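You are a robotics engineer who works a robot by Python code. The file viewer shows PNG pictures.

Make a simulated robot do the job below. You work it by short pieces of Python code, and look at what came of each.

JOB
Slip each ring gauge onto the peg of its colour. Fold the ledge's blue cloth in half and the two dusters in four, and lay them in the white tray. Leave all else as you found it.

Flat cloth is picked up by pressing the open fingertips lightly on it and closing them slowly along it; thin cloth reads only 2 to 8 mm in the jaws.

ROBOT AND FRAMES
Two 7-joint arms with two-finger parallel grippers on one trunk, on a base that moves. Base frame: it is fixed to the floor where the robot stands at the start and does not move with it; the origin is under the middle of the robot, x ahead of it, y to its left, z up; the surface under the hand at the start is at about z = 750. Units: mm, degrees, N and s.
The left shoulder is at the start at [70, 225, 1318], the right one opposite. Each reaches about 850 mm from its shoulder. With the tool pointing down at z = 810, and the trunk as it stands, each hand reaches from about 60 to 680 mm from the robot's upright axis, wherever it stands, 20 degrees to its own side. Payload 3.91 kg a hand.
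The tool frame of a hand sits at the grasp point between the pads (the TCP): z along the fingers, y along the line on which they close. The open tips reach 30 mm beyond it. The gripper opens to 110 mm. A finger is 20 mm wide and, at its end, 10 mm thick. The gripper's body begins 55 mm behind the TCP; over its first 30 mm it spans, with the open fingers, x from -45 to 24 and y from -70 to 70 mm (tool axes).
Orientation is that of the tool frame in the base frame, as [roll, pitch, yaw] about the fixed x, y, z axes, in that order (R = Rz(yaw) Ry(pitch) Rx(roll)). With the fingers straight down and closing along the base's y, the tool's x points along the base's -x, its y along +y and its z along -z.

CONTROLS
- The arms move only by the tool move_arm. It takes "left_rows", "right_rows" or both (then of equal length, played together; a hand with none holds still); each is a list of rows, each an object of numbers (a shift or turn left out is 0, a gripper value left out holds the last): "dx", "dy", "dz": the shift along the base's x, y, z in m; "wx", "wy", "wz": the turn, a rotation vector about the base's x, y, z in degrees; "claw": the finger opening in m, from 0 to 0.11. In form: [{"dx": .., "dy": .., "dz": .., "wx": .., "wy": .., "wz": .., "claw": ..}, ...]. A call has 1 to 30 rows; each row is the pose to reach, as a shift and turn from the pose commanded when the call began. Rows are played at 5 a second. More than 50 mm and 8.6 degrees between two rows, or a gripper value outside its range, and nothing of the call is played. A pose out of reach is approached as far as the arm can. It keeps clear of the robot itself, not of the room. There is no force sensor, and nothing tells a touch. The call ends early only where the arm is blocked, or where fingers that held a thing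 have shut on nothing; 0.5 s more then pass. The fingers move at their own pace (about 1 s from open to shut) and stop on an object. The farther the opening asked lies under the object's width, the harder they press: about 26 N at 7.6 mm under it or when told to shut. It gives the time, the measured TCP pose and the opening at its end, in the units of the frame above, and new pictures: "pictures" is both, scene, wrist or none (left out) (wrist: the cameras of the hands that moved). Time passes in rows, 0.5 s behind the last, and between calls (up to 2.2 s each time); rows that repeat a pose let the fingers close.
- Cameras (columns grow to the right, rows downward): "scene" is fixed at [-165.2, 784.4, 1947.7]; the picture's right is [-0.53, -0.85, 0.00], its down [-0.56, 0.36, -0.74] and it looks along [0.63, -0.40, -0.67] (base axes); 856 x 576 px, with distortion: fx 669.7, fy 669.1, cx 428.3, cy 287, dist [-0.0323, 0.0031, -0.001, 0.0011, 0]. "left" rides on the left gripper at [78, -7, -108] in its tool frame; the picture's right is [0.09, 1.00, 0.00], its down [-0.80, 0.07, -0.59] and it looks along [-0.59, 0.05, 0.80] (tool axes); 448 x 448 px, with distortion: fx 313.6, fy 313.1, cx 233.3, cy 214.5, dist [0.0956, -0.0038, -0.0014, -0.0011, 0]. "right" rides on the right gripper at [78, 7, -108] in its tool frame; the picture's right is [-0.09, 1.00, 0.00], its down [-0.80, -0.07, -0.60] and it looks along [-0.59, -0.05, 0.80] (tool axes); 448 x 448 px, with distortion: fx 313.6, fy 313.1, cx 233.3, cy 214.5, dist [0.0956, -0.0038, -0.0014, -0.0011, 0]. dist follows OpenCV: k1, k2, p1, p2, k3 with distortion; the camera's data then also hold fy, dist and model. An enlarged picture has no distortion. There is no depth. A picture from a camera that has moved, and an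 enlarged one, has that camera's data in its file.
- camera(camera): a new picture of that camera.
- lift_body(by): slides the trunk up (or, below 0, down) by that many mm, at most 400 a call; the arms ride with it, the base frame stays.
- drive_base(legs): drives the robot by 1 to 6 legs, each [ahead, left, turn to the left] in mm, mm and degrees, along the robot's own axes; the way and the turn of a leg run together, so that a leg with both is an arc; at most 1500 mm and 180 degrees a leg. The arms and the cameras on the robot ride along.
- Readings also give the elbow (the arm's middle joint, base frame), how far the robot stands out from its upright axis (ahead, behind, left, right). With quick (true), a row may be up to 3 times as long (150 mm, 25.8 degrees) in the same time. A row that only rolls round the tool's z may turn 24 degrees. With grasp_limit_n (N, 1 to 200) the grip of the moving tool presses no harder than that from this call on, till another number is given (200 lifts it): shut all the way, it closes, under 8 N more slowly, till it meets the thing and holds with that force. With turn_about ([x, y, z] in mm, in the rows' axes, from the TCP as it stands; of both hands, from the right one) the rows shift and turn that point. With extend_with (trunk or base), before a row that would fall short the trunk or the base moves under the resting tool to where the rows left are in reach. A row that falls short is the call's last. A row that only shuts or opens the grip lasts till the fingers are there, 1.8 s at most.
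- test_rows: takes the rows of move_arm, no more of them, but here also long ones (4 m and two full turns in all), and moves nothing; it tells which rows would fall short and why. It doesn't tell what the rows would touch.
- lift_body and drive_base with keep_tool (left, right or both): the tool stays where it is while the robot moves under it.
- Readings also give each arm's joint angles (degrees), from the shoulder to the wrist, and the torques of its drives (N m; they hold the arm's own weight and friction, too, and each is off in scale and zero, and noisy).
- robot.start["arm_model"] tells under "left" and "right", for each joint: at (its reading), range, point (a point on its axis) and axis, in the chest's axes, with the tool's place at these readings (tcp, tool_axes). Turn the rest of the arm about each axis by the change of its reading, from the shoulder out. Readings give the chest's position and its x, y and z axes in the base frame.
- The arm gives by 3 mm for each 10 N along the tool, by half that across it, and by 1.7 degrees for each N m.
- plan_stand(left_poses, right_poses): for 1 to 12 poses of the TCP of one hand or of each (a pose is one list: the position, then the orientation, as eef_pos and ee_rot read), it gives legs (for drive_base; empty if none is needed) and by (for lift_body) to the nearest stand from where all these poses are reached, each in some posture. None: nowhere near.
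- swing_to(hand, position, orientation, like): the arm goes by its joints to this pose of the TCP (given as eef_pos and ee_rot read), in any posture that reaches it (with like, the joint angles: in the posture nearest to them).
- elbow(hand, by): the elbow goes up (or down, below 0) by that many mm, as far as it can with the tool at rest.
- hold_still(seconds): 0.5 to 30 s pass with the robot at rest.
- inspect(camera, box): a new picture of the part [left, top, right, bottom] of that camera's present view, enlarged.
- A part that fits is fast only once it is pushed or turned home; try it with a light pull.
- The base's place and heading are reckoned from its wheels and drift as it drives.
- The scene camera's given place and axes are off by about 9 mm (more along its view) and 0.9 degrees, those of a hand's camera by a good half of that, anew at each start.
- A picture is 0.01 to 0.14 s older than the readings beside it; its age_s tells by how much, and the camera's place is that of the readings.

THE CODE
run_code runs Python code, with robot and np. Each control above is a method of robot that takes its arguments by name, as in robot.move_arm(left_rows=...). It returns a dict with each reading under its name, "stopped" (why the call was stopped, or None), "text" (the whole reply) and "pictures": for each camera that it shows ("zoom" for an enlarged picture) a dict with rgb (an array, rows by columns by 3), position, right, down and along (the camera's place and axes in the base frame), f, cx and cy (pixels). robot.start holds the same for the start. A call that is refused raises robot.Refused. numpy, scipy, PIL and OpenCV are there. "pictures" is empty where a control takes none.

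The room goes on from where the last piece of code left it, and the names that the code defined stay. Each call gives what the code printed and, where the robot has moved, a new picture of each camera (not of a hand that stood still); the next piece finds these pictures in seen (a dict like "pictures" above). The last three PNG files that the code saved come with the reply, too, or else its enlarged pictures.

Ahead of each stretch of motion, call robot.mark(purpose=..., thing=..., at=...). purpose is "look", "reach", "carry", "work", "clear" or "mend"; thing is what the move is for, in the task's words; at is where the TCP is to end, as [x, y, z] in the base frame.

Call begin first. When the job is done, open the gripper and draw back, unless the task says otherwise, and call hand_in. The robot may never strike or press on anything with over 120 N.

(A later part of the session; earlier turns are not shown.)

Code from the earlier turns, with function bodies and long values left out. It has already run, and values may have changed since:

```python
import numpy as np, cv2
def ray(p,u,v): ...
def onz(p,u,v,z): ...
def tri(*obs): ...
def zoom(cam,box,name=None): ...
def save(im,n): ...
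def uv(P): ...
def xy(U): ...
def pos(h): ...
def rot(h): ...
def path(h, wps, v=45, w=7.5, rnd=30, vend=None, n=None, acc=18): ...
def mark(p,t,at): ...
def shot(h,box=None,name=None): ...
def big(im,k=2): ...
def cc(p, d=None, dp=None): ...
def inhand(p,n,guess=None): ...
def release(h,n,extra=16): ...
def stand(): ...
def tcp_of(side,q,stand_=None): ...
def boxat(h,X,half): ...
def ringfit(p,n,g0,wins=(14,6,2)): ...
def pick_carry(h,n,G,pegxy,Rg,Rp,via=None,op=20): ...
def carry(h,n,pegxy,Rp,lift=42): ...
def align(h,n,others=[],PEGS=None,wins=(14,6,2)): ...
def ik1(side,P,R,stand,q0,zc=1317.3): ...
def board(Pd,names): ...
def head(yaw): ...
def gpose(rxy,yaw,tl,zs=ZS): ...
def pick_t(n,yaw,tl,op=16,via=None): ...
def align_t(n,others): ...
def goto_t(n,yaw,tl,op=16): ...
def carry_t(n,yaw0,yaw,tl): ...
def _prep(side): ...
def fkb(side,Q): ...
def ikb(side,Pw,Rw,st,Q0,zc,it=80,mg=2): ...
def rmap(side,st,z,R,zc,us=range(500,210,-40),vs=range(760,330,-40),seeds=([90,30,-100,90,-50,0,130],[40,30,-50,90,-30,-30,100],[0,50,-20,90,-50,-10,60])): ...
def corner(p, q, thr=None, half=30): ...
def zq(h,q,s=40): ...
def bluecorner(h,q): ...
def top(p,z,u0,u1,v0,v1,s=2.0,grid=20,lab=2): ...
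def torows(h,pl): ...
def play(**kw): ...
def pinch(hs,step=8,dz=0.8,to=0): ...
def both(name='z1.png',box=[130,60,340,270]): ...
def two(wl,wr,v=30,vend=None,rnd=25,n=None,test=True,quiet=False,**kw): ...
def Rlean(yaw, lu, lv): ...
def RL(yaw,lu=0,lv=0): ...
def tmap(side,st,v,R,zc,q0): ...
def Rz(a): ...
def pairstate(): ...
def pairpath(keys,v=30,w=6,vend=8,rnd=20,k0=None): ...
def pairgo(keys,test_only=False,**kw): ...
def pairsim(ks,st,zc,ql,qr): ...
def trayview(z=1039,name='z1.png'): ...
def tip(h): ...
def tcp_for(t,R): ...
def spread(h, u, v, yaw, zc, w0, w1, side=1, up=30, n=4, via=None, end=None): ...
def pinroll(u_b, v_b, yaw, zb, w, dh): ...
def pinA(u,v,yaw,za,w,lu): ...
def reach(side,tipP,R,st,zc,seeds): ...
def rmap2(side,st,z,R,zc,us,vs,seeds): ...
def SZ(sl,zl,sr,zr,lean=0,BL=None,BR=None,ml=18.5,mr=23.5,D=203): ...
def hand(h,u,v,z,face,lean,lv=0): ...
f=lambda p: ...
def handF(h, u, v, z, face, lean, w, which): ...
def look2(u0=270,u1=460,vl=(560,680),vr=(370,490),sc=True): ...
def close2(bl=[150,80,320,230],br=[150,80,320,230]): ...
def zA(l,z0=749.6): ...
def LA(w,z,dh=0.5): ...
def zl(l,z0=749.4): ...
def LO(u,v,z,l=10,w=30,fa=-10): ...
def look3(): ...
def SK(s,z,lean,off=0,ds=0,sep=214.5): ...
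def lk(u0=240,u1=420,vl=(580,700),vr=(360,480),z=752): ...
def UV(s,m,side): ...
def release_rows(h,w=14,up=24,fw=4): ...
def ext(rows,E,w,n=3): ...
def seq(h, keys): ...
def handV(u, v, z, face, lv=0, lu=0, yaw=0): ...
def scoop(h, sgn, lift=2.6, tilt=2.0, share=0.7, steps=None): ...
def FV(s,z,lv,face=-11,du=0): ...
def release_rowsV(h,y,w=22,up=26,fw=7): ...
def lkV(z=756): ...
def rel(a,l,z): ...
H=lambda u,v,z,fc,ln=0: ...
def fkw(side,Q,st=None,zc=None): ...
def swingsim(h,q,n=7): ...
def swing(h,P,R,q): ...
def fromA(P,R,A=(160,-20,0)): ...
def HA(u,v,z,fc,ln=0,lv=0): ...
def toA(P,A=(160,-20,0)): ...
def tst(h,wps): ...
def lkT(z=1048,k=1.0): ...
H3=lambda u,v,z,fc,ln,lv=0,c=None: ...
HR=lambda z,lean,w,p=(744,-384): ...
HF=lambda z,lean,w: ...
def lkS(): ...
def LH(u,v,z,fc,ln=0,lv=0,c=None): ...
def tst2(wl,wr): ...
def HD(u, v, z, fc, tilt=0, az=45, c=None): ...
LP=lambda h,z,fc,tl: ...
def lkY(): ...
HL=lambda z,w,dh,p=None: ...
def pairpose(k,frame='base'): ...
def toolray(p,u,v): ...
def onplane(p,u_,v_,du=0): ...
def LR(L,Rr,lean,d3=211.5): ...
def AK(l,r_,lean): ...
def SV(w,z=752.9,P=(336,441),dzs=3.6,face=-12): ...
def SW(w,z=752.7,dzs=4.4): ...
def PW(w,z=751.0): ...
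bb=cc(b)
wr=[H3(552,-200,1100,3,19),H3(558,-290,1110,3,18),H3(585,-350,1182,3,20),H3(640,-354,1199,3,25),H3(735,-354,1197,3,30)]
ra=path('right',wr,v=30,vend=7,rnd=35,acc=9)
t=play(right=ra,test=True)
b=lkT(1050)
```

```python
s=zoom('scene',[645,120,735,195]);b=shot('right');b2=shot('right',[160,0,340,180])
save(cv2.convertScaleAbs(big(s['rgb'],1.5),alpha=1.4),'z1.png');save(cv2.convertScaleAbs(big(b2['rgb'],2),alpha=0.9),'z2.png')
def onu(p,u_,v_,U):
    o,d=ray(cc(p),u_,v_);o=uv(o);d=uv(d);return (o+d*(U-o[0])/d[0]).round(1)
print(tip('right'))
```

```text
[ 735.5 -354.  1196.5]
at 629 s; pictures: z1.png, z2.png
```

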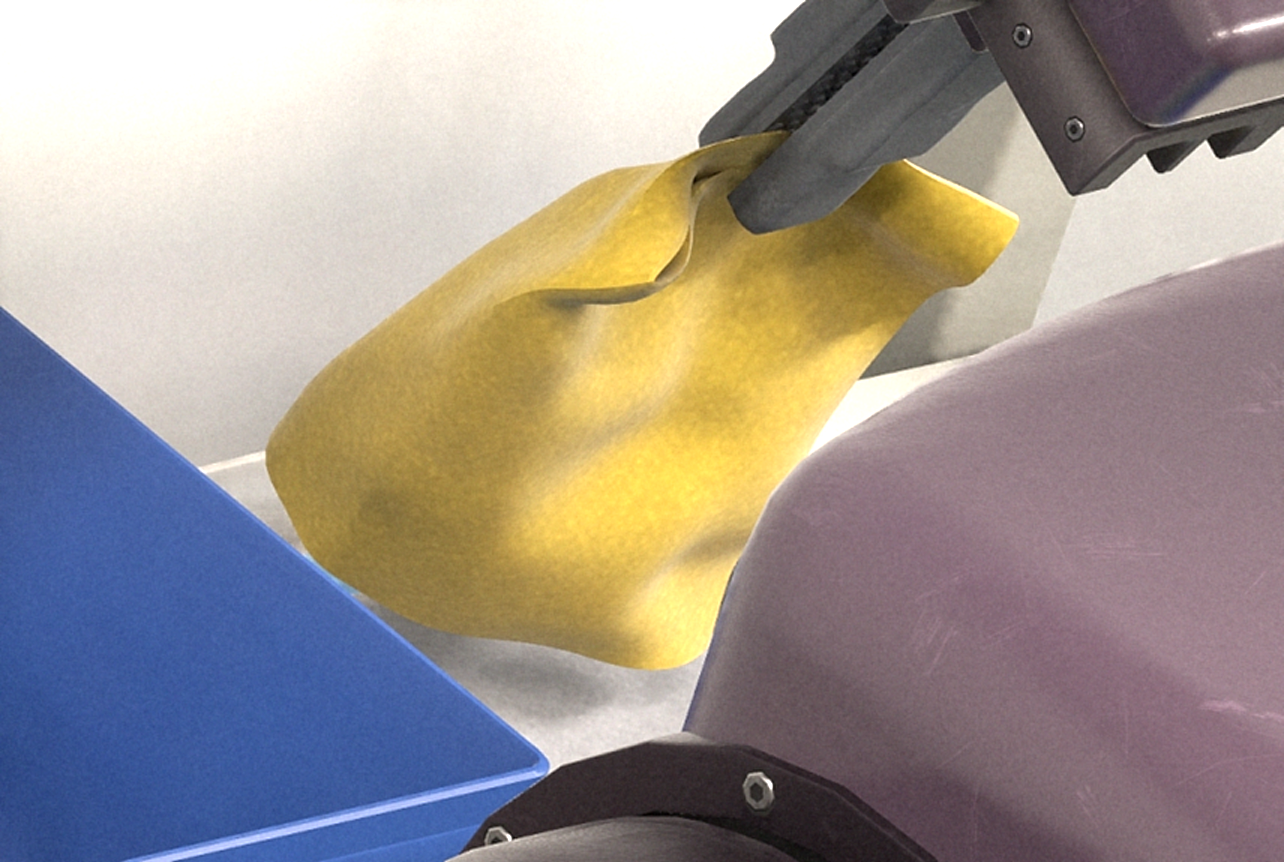

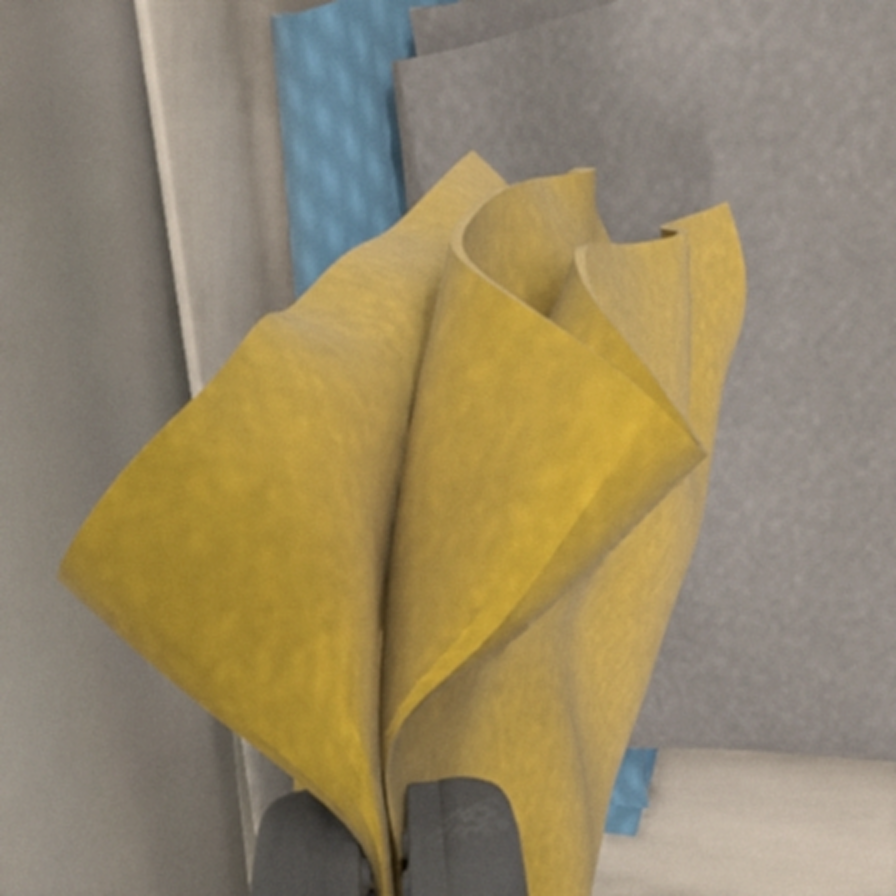

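```python
B2=cc(b2);S=cc(s)
X,e_=tri((B2,705/2,455/2),(S,1018/1.5,220/1.5));print('bottom half near-right corner',uv(X),e_)
X,e_=tri((B2,745/2,280/2),(S,660/1.5,668/1.5));print('low silhouette',uv(X),e_)
for q in[(660,668),(480,638),(320,565),(266,455),(560,295)]:
    print(q,[onu(s,q[0]/1.5,q[1]/1.5,U) for U in(735,750,770)])
for q in[(728,204),(595,170),(472,152),(62,575),(270,315)]:
    print(q,[uv(onz(B2,q[0]/2,q[1]/2,z)).round(0) for z in(1085,1100,1120,1160)])
print('grey far right top',uv(onz(B2,397/2,60/2,1055)),'blue',uv(onz(B2,273/2,15/2,1045)))
```

```text
bottom half near-right corner [ 710.2 -398.5 1191.8] [1.5, 1.5]
low silhouette [ 748.3 -384.1 1067.8] [1.3, 1.3]
(660, 668) [array([ 735. , -368.2, 1080.3]), array([ 750. , -384.3, 1067.7]), array([ 770. , -405.8, 1050.8])]
(480, 638) [array([ 735. , -316.4, 1099. ]), array([ 750. , -331.7, 1086.6]), array([ 770. , -352.2, 1070.1])]
(320, 565) [array([ 735. , -268.2, 1126.7]), array([ 750. , -282.9, 1114.8]), array([ 770. , -302.4, 1098.8])]
(266, 455) [array([ 735. , -246.1, 1156.7]), array([ 750. , -260.5, 1145.2]), array([ 770. , -279.6, 1129.9])]
(560, 295) [array([ 735. , -309.3, 1180.2]), array([ 750. , -324.5, 1169. ]), array([ 770. , -344.9, 1154.1])]
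(728, 204) [array([ 745., -398., 1085.]), array([ 740., -401., 1100.]), array([ 733., -404., 1120.]), array([ 719., -412., 1160.])]
(595, 170) [array([ 765., -401., 1085.]), array([ 758., -404., 1100.]), array([ 750., -407., 1120.]), array([ 733., -414., 1160.])]
(472, 152) [array([ 784., -403., 1085.]), array([ 776., -405., 1100.]), array([ 766., -409., 1120.]), array([ 746., -415., 1160.])]
(62, 575) [array([ 875., -326., 1085.]), array([ 862., -334., 1100.]), array([ 844., -343., 1120.]), array([ 808., -363., 1160.])]
(270, 315) [array([ 821., -378., 1085.]), array([ 811., -382., 1100.]), array([ 798., -388., 1120.]), array([ 771., -398., 1160.])]
grey far right top [ 812.7 -410.8 1055. ] blue [ 842.4 -416.  1045. ]
at 629 s; pictures: none, as the robot has not moved
```

```python
mark('carry','yellow duster',xy([703,-360,1096]))
w1=[H3(790,-353,1194,3,31),H3(812,-353,1181,3,32),H3(812,-353,1168,3,32)]
w2=[H3(797,-354,1161,3,32),H3(777,-355,1147,3,32),H3(760,-356,1130,3,33)]
r1=path('right',w1,v=16,vend=6,rnd=12,acc=6)
P0,R0,_=r1[-1];pts=[P0]+[w[0] for w in w2];r2=[]
for i,w in enumerate(w2):
    for t_ in (0.5,1.0): r2.append((pts[i]+(pts[i+1]-pts[i])*t_,w[1],0.))
ra=r1+r2
t=play(right=ra,test=True)
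if 'every row' in t['text']: play(right=ra)
b=lkT(1055,0.95)
```

```text
13 rows: every row is in reach
left uvz [479.2 269.  960.1] rpy [-178.4    0.1   78.2] w 15.8 q [ 58.  72. -92. 118. -66. -22.  39.] el [ 325.  480. 1341.]
right uvz [ 743.  -357.7 1155.2] rpy [-146.7    0.4  -96.9] w 3.0 q [ 112.   67. -121.  103.  -49.  -12.   30.] el [ 358. -518. 1441.]
t 632.1 base uv [163.  -25.9] -0.1 chest z 1400.7 stopped None
at 632 s; pictures: scene, right, z1.png, z2.png, z3.png
```

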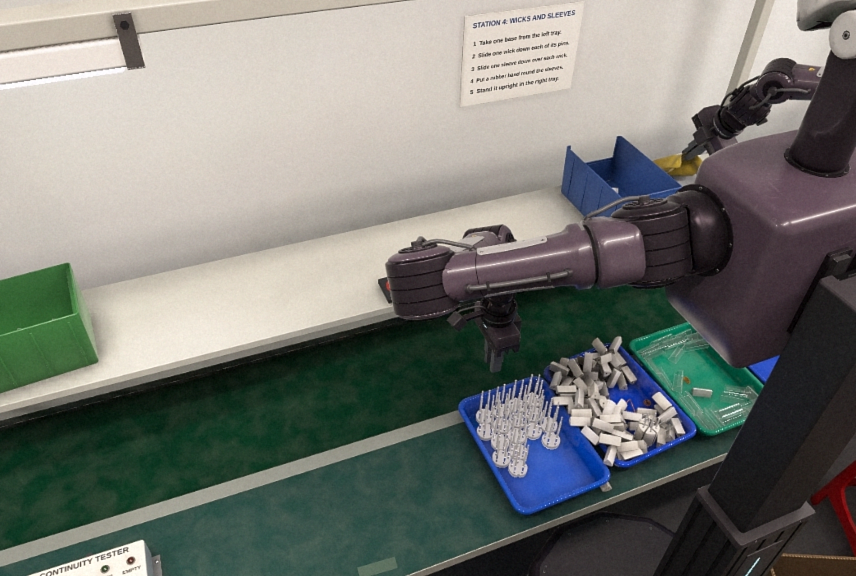

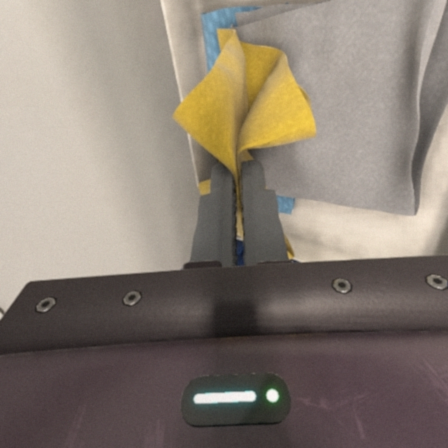

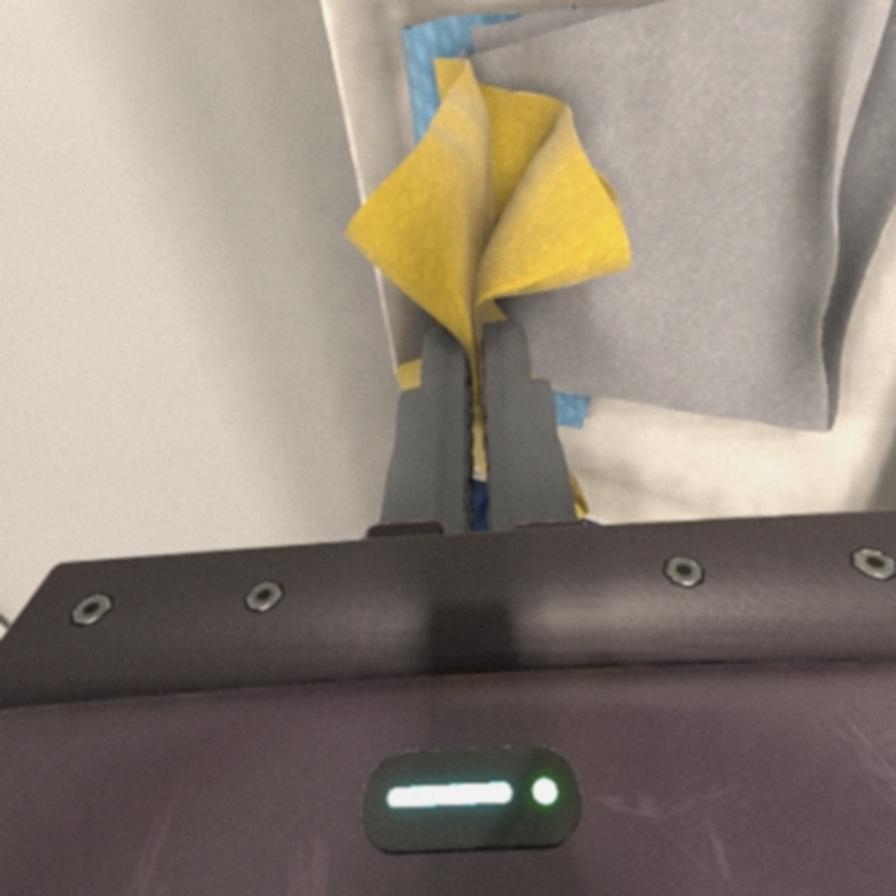

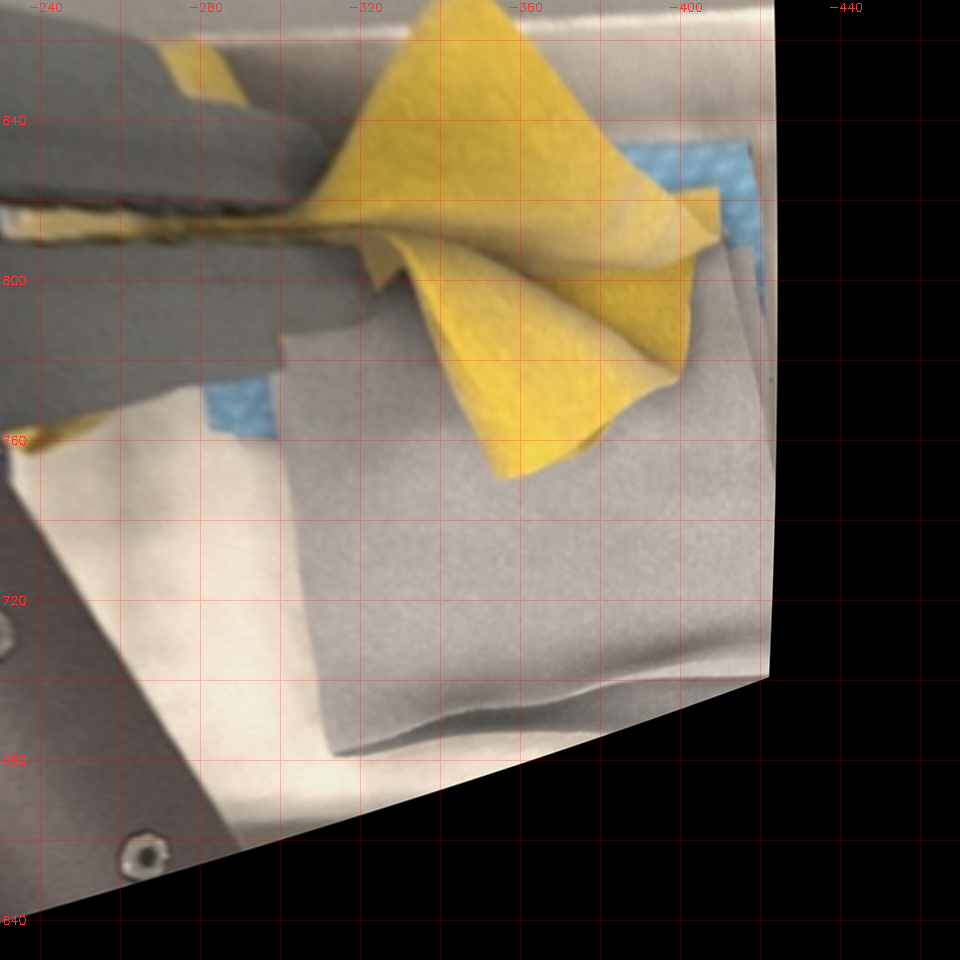

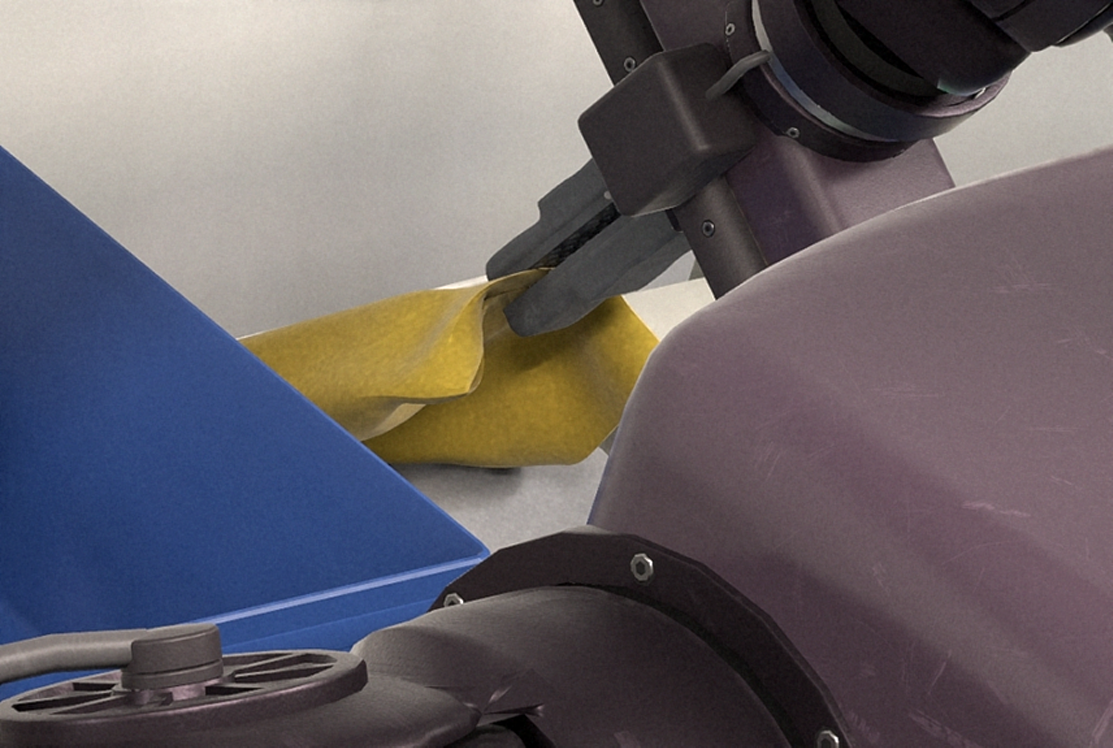

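```python
G0=xy([735.5,-354,1196.5])-b2['R'][:,2]*22;rad=np.linalg.norm(xy([710.2,-398.5,1191.8])-G0);print(rad)
G=pos('right')+rot('right')[:,2]*8
for nm,q in[('low',(630,265)),('top',(346,233)),('kink',(567,103))]:
    o,d=ray(cc(b),q[0]/2,q[1]/2);w=o-G;bq=w@d;disc=bq*bq-(w@w-rad**2)
    print(nm,[uv(o+d*t_).round(0) for t_ in ([-bq-np.sqrt(disc),-bq+np.sqrt(disc)] if disc>0 else [-bq])],np.sqrt(w@w-bq*bq).round(1))
b3=shot('right',[160,0,340,200]);save(cv2.convertScaleAbs(big(b3['rgb'],2),alpha=0.9),'z2.png')
s=zoom('scene',[655,135,715,185]);save(cv2.convertScaleAbs(big(s['rgb'],1.5),alpha=1.6),'z1.png');print(tip('right'))
```

```text
52.02478341612441
low [array([ 717., -399., 1150.]), array([ 733., -377., 1103.])] 44.2
top [array([ 762., -404., 1168.]), array([ 787., -390., 1143.])] 48.3
kink [array([ 739., -418., 1130.])] 63.3
[ 759.5 -356.7 1130.1]
at 632 s; pictures: z2.png, z1.png
```

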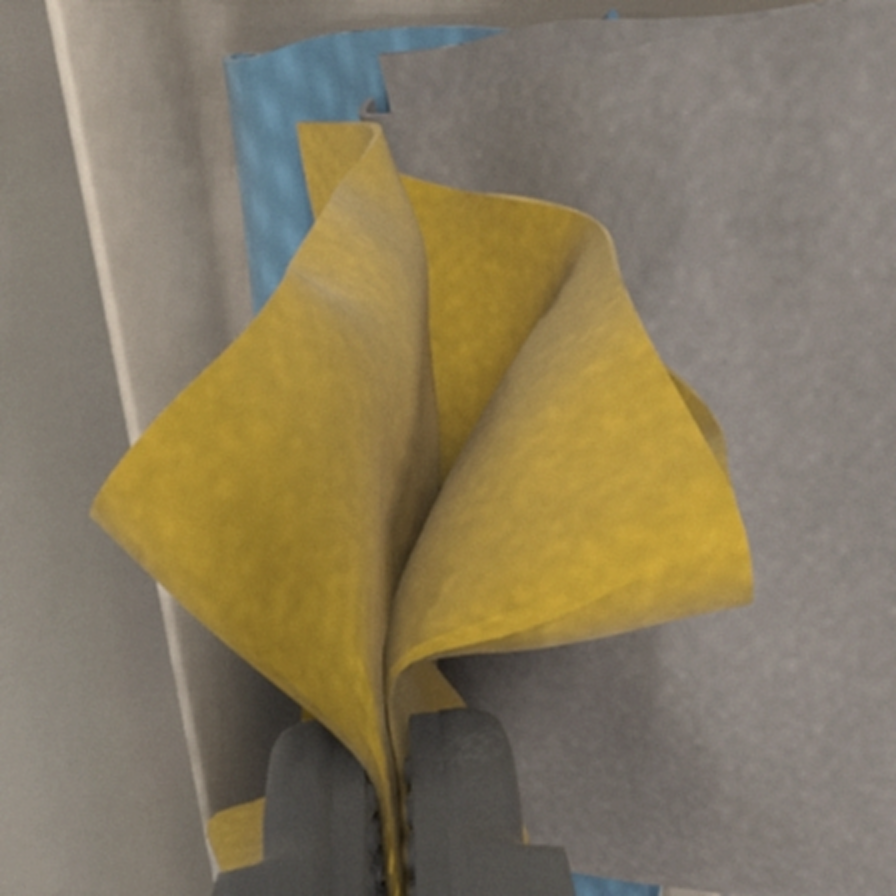

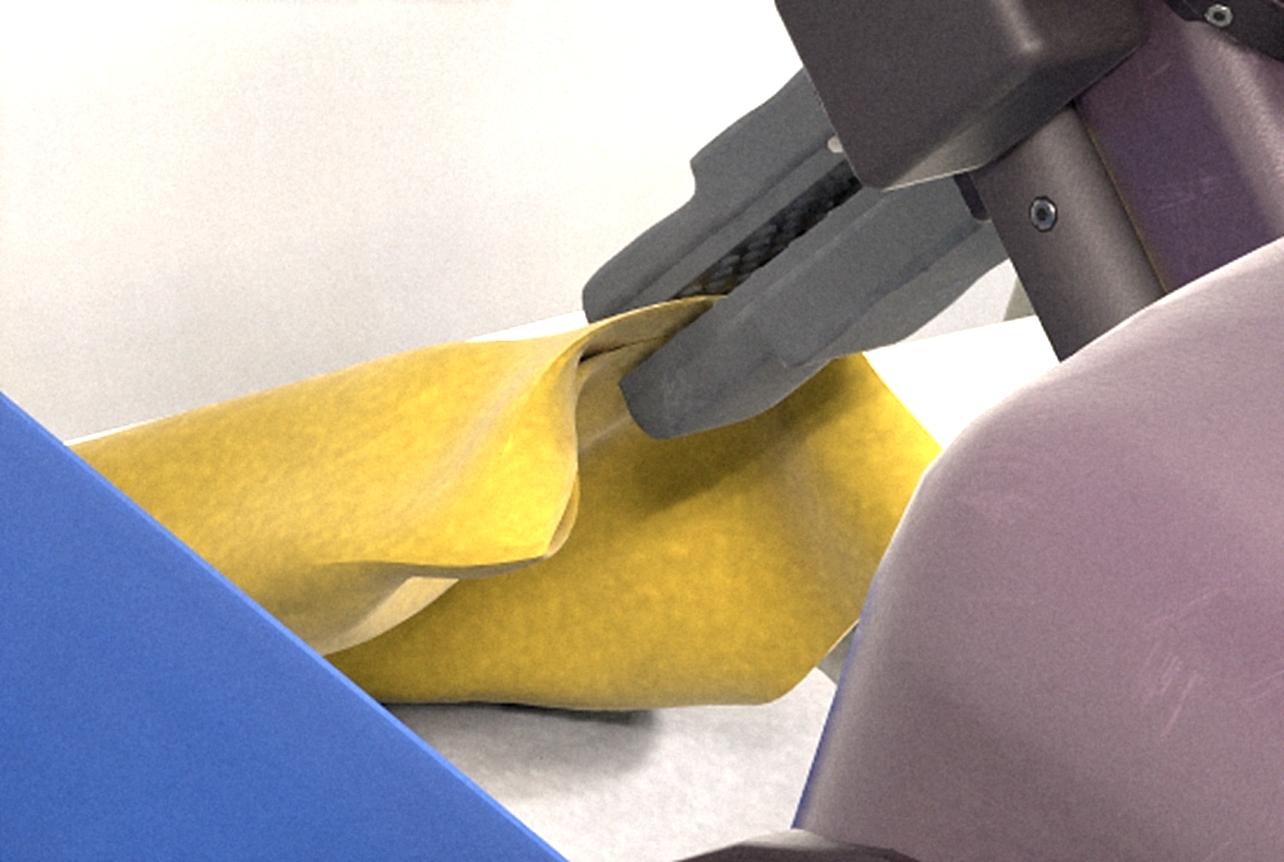

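```python
ra=path('right',[H3(741,-365,1110,3,34),H3(720,-372,1091,3,35)],v=12,vend=6,rnd=10,acc=5)
t=play(right=ra,test=True)
if 'every row' in t['text']: play(right=ra)
b=lkT(1055,0.95)
G=pos('right')+rot('right')[:,2]*8;print(tip('right'))
```

```text
6 rows: every row is in reach
left uvz [479.3 269.1 960.1] rpy [-178.4    0.1   78.2] w 15.8 q [ 59.  72. -92. 118. -66. -22.  39.] el [ 325.  481. 1340.]
right uvz [ 703.  -371.8 1115.8] rpy [-145.2   -0.3  -96.7] w 3.0 q [ 106.   76. -121.  110.  -43.  -18.   24.] el [ 320. -534. 1415.]
t 634.5 base uv [163.  -25.9] -0.1 chest z 1399.0 stopped None
[ 720.1 -371.  1091.2]
at 634 s; pictures: scene, right, z1.png, z2.png, z3.png
```

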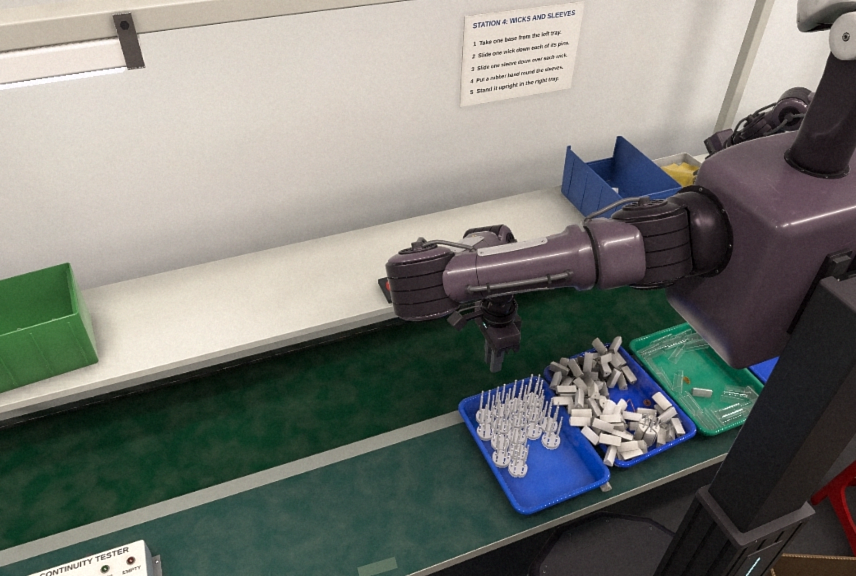

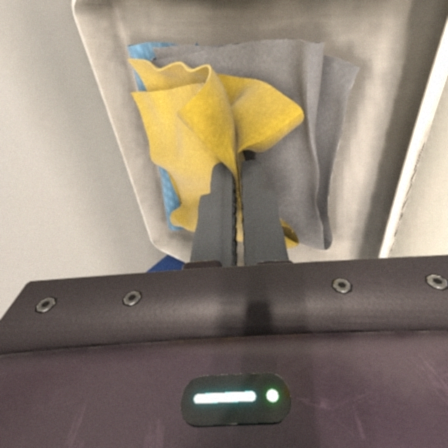

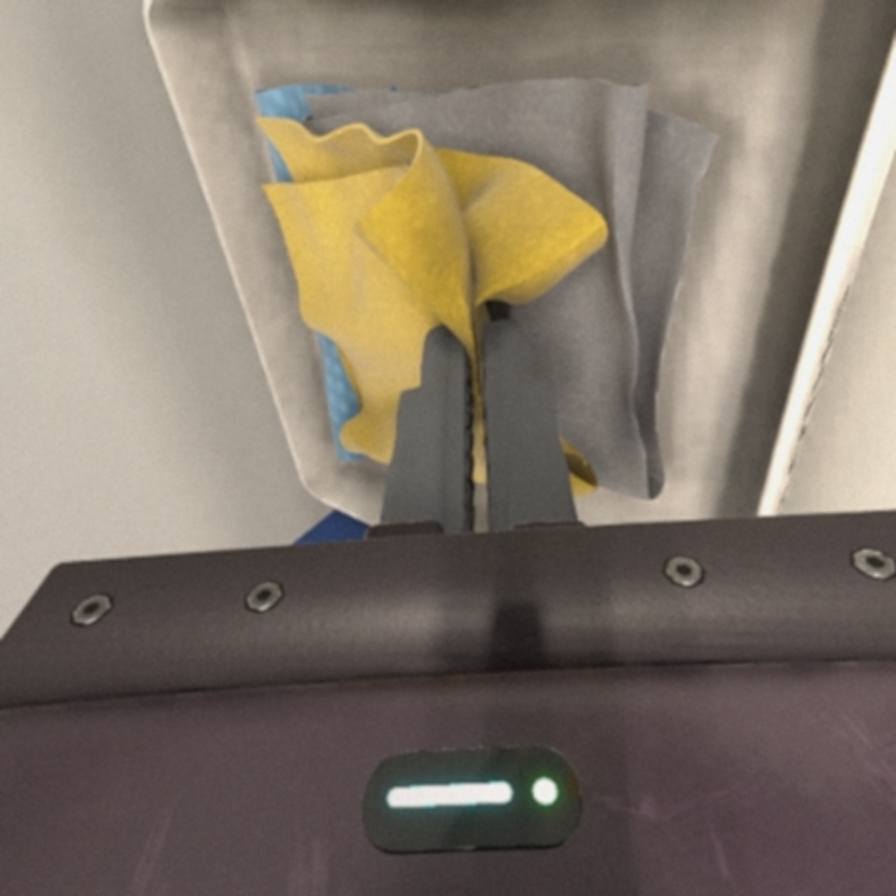

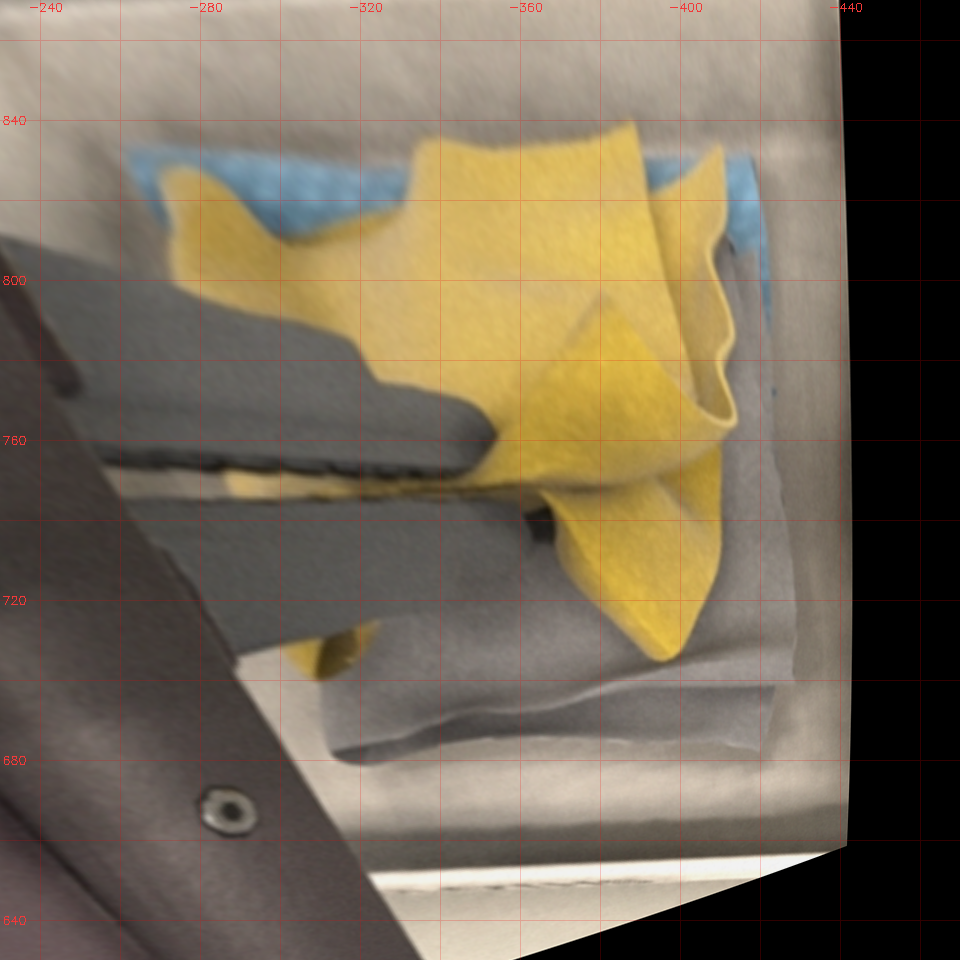

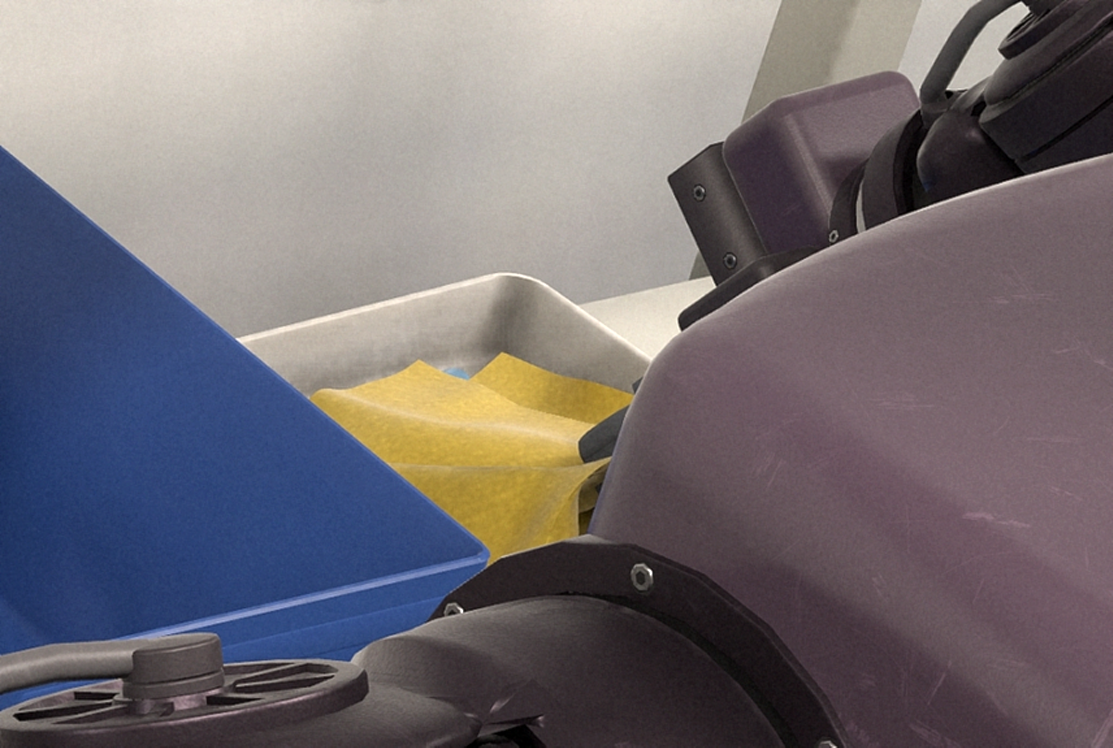

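```python
b3=shot('right',[220,50,330,170]);save(cv2.convertScaleAbs(big(b3['rgb'],2),alpha=1.2),'z1.png')
for nm,q in[('low',(607,230)),('top',(358,228))]:
    o,d=ray(cc(b),q[0]/2,q[1]/2);w=o-G;bq=w@d;disc=bq*bq-(w@w-rad**2)
    print(nm,[uv(o+d*t_).round(0) for t_ in ([-bq-np.sqrt(disc),-bq+np.sqrt(disc)] if disc>0 else [-bq])],np.sqrt(w@w-bq*bq).round(1))
```

```text
low [array([ 683., -417., 1107.]), array([ 700., -401., 1067.])] 46.7
top [array([ 719., -419., 1128.]), array([ 747., -405., 1101.])] 47.7
at 634 s; pictures: z1.png
```

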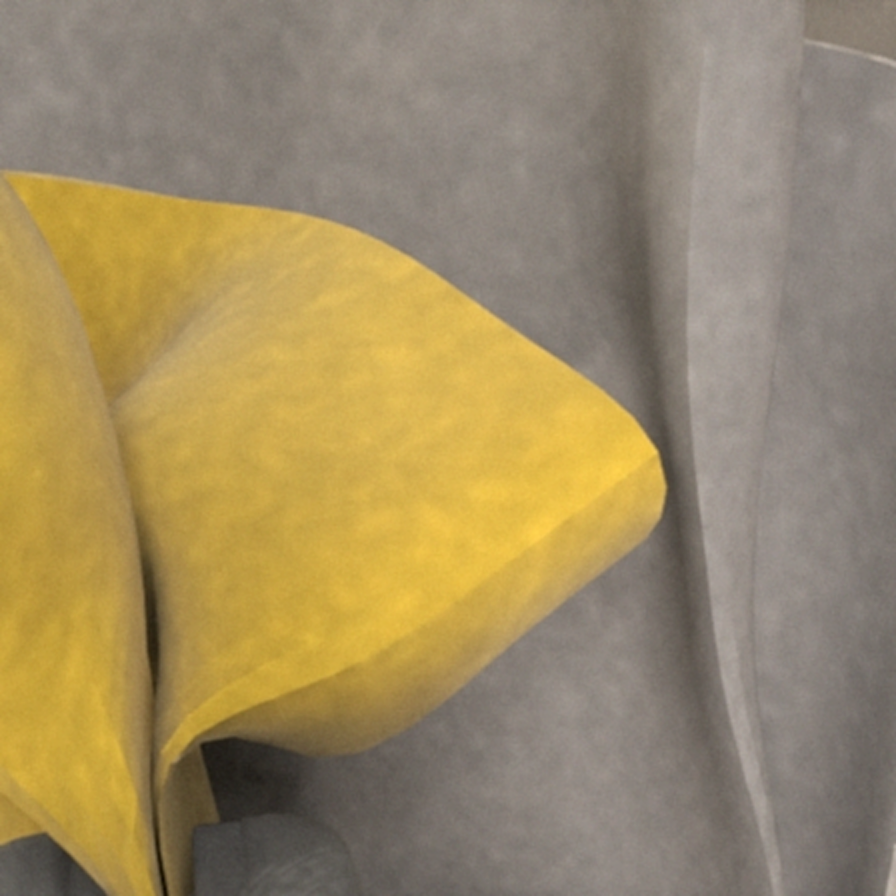

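```python
ra=path('right',[H3(718,-368,1082,3,35),H3(718,-355,1069,3,35)],v=7,vend=5,rnd=6,acc=5)
play(right=ra);print(tip('right'))
b0=shot('right');save(cv2.convertScaleAbs(big(b0['rgb'],2),alpha=0.95),'z0.png')
mark('clear','yellow duster',xy([680,-357,1125]))
rows=release_rowsV('right',-rot('right')[:,1],w=22,up=30,fw=7)
rows=ext(rows,hand('right',700,-357,1125,3,27),22,n=2)
t=play(right=rows,test=True)
if 'every row' in t['text']: play(right=rows)
b=lkT(1060,0.95)
```

```text
left uvz [479.4 269.1 960.1] rpy [-178.4    0.1   78.2] w 15.8 q [ 59.  72. -92. 118. -66. -22.  39.] el [ 325.  481. 1340.]
right uvz [ 700.6 -355.8 1094.2] rpy [-145.1    0.2  -96.8] w 3.0 q [ 103.   74. -122.  111.  -39.  -21.   26.] el [ 330. -532. 1411.]
t 635.8 base uv [163.  -25.9] -0.1 chest z 1399.0 stopped None
[ 717.7 -354.9 1069.6]
8 rows: every row is in reach
left uvz [479.7 269.3 959.9] rpy [-178.4    0.1   78.2] w 15.8 q [ 59.  72. -92. 118. -66. -22.  39.] el [ 325.  481. 1340.]
right uvz [ 687.  -357.8 1151.7] rpy [-152.9   -0.1  -96.8] w 22.0 q [ 110.   73. -115.  111.  -60.  -12.   32.] el [ 332. -529. 1428.]
t 638.4 base uv [163.  -25.9] -0.1 chest z 1399.0 stopped None
at 638 s; pictures: scene, right, z1.png, z2.png, z3.png
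```

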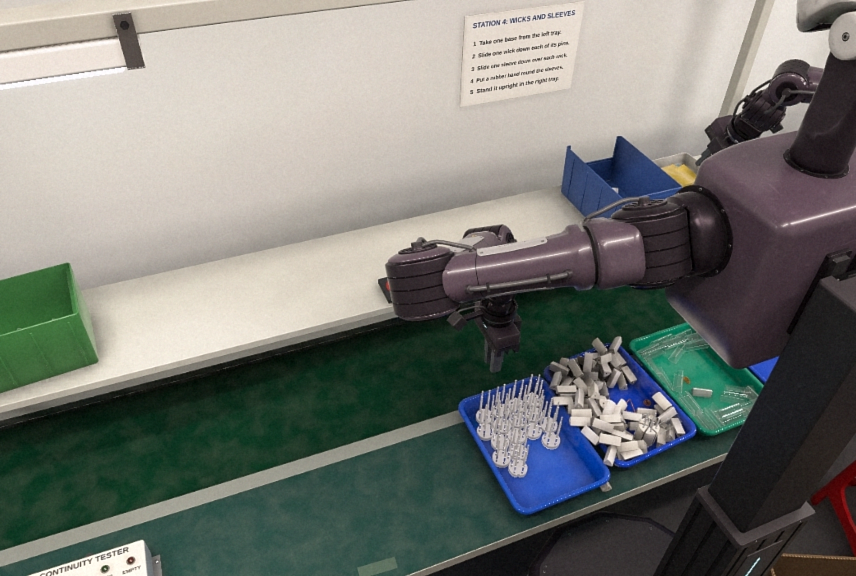

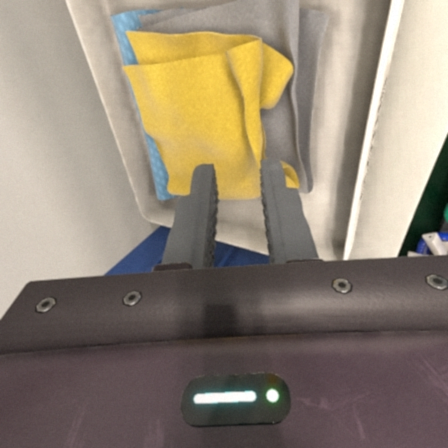

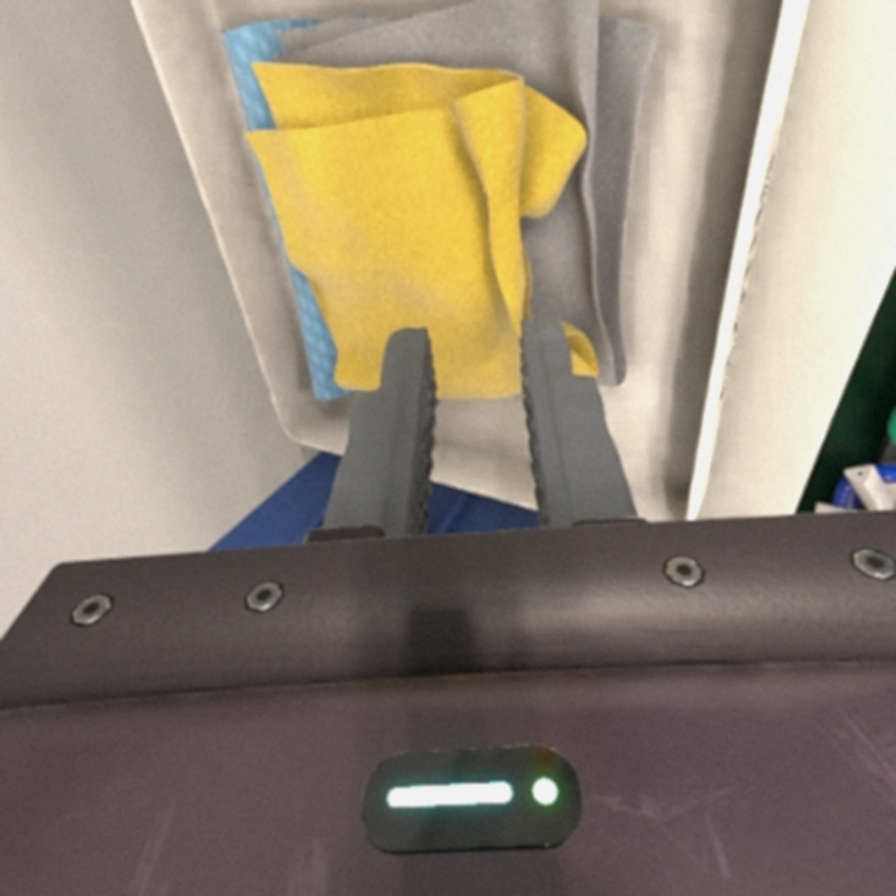

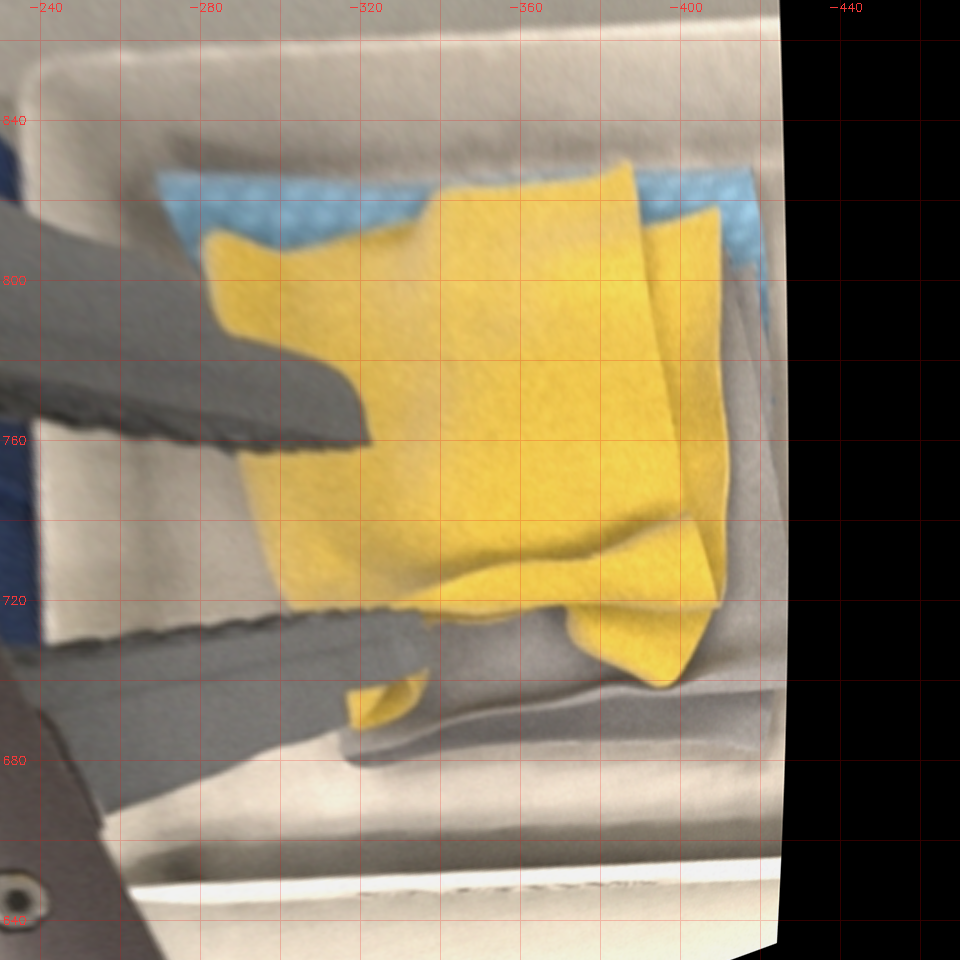

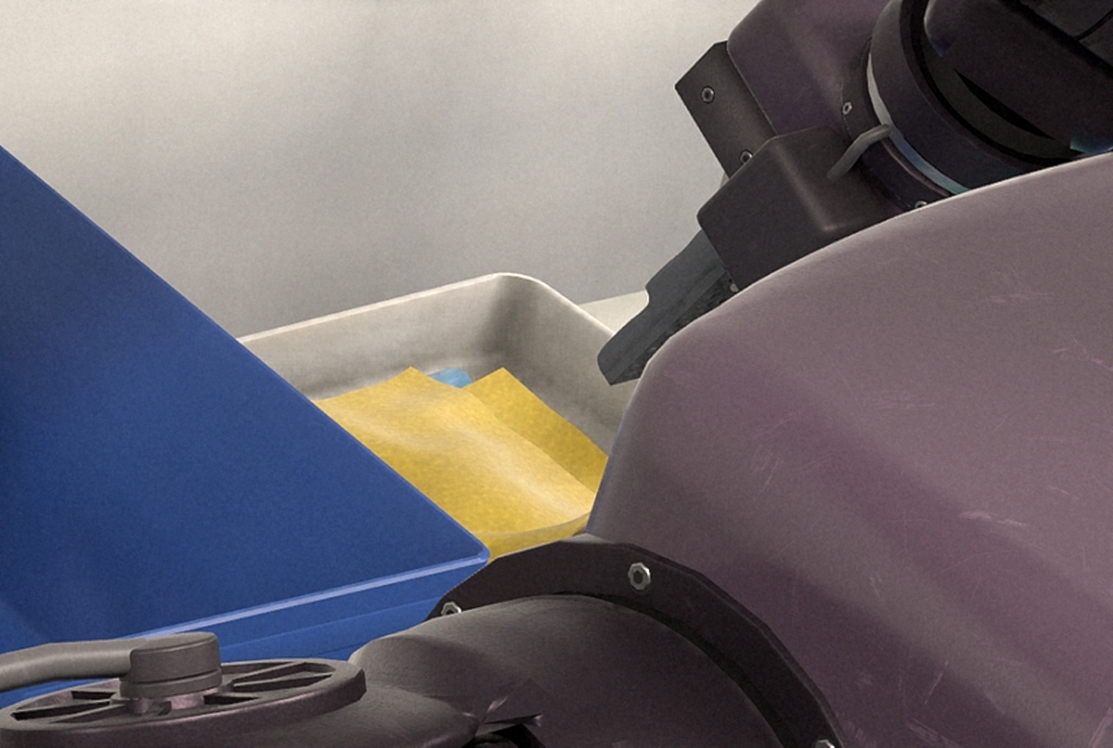

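```python
b3=shot('right',[170,10,350,210]);save(cv2.convertScaleAbs(big(b3['rgb'],2),alpha=0.95),'z1.png')
s=zoom('scene',[660,145,705,190]);save(cv2.convertScaleAbs(big(s['rgb'],1.5),alpha=1.3),'z2.png')
save(cv2.convertScaleAbs(big(b0['rgb'],2),alpha=0.95),'z3.png')
```

```text
at 638 s; pictures: z1.png, z2.png, z3.png
```

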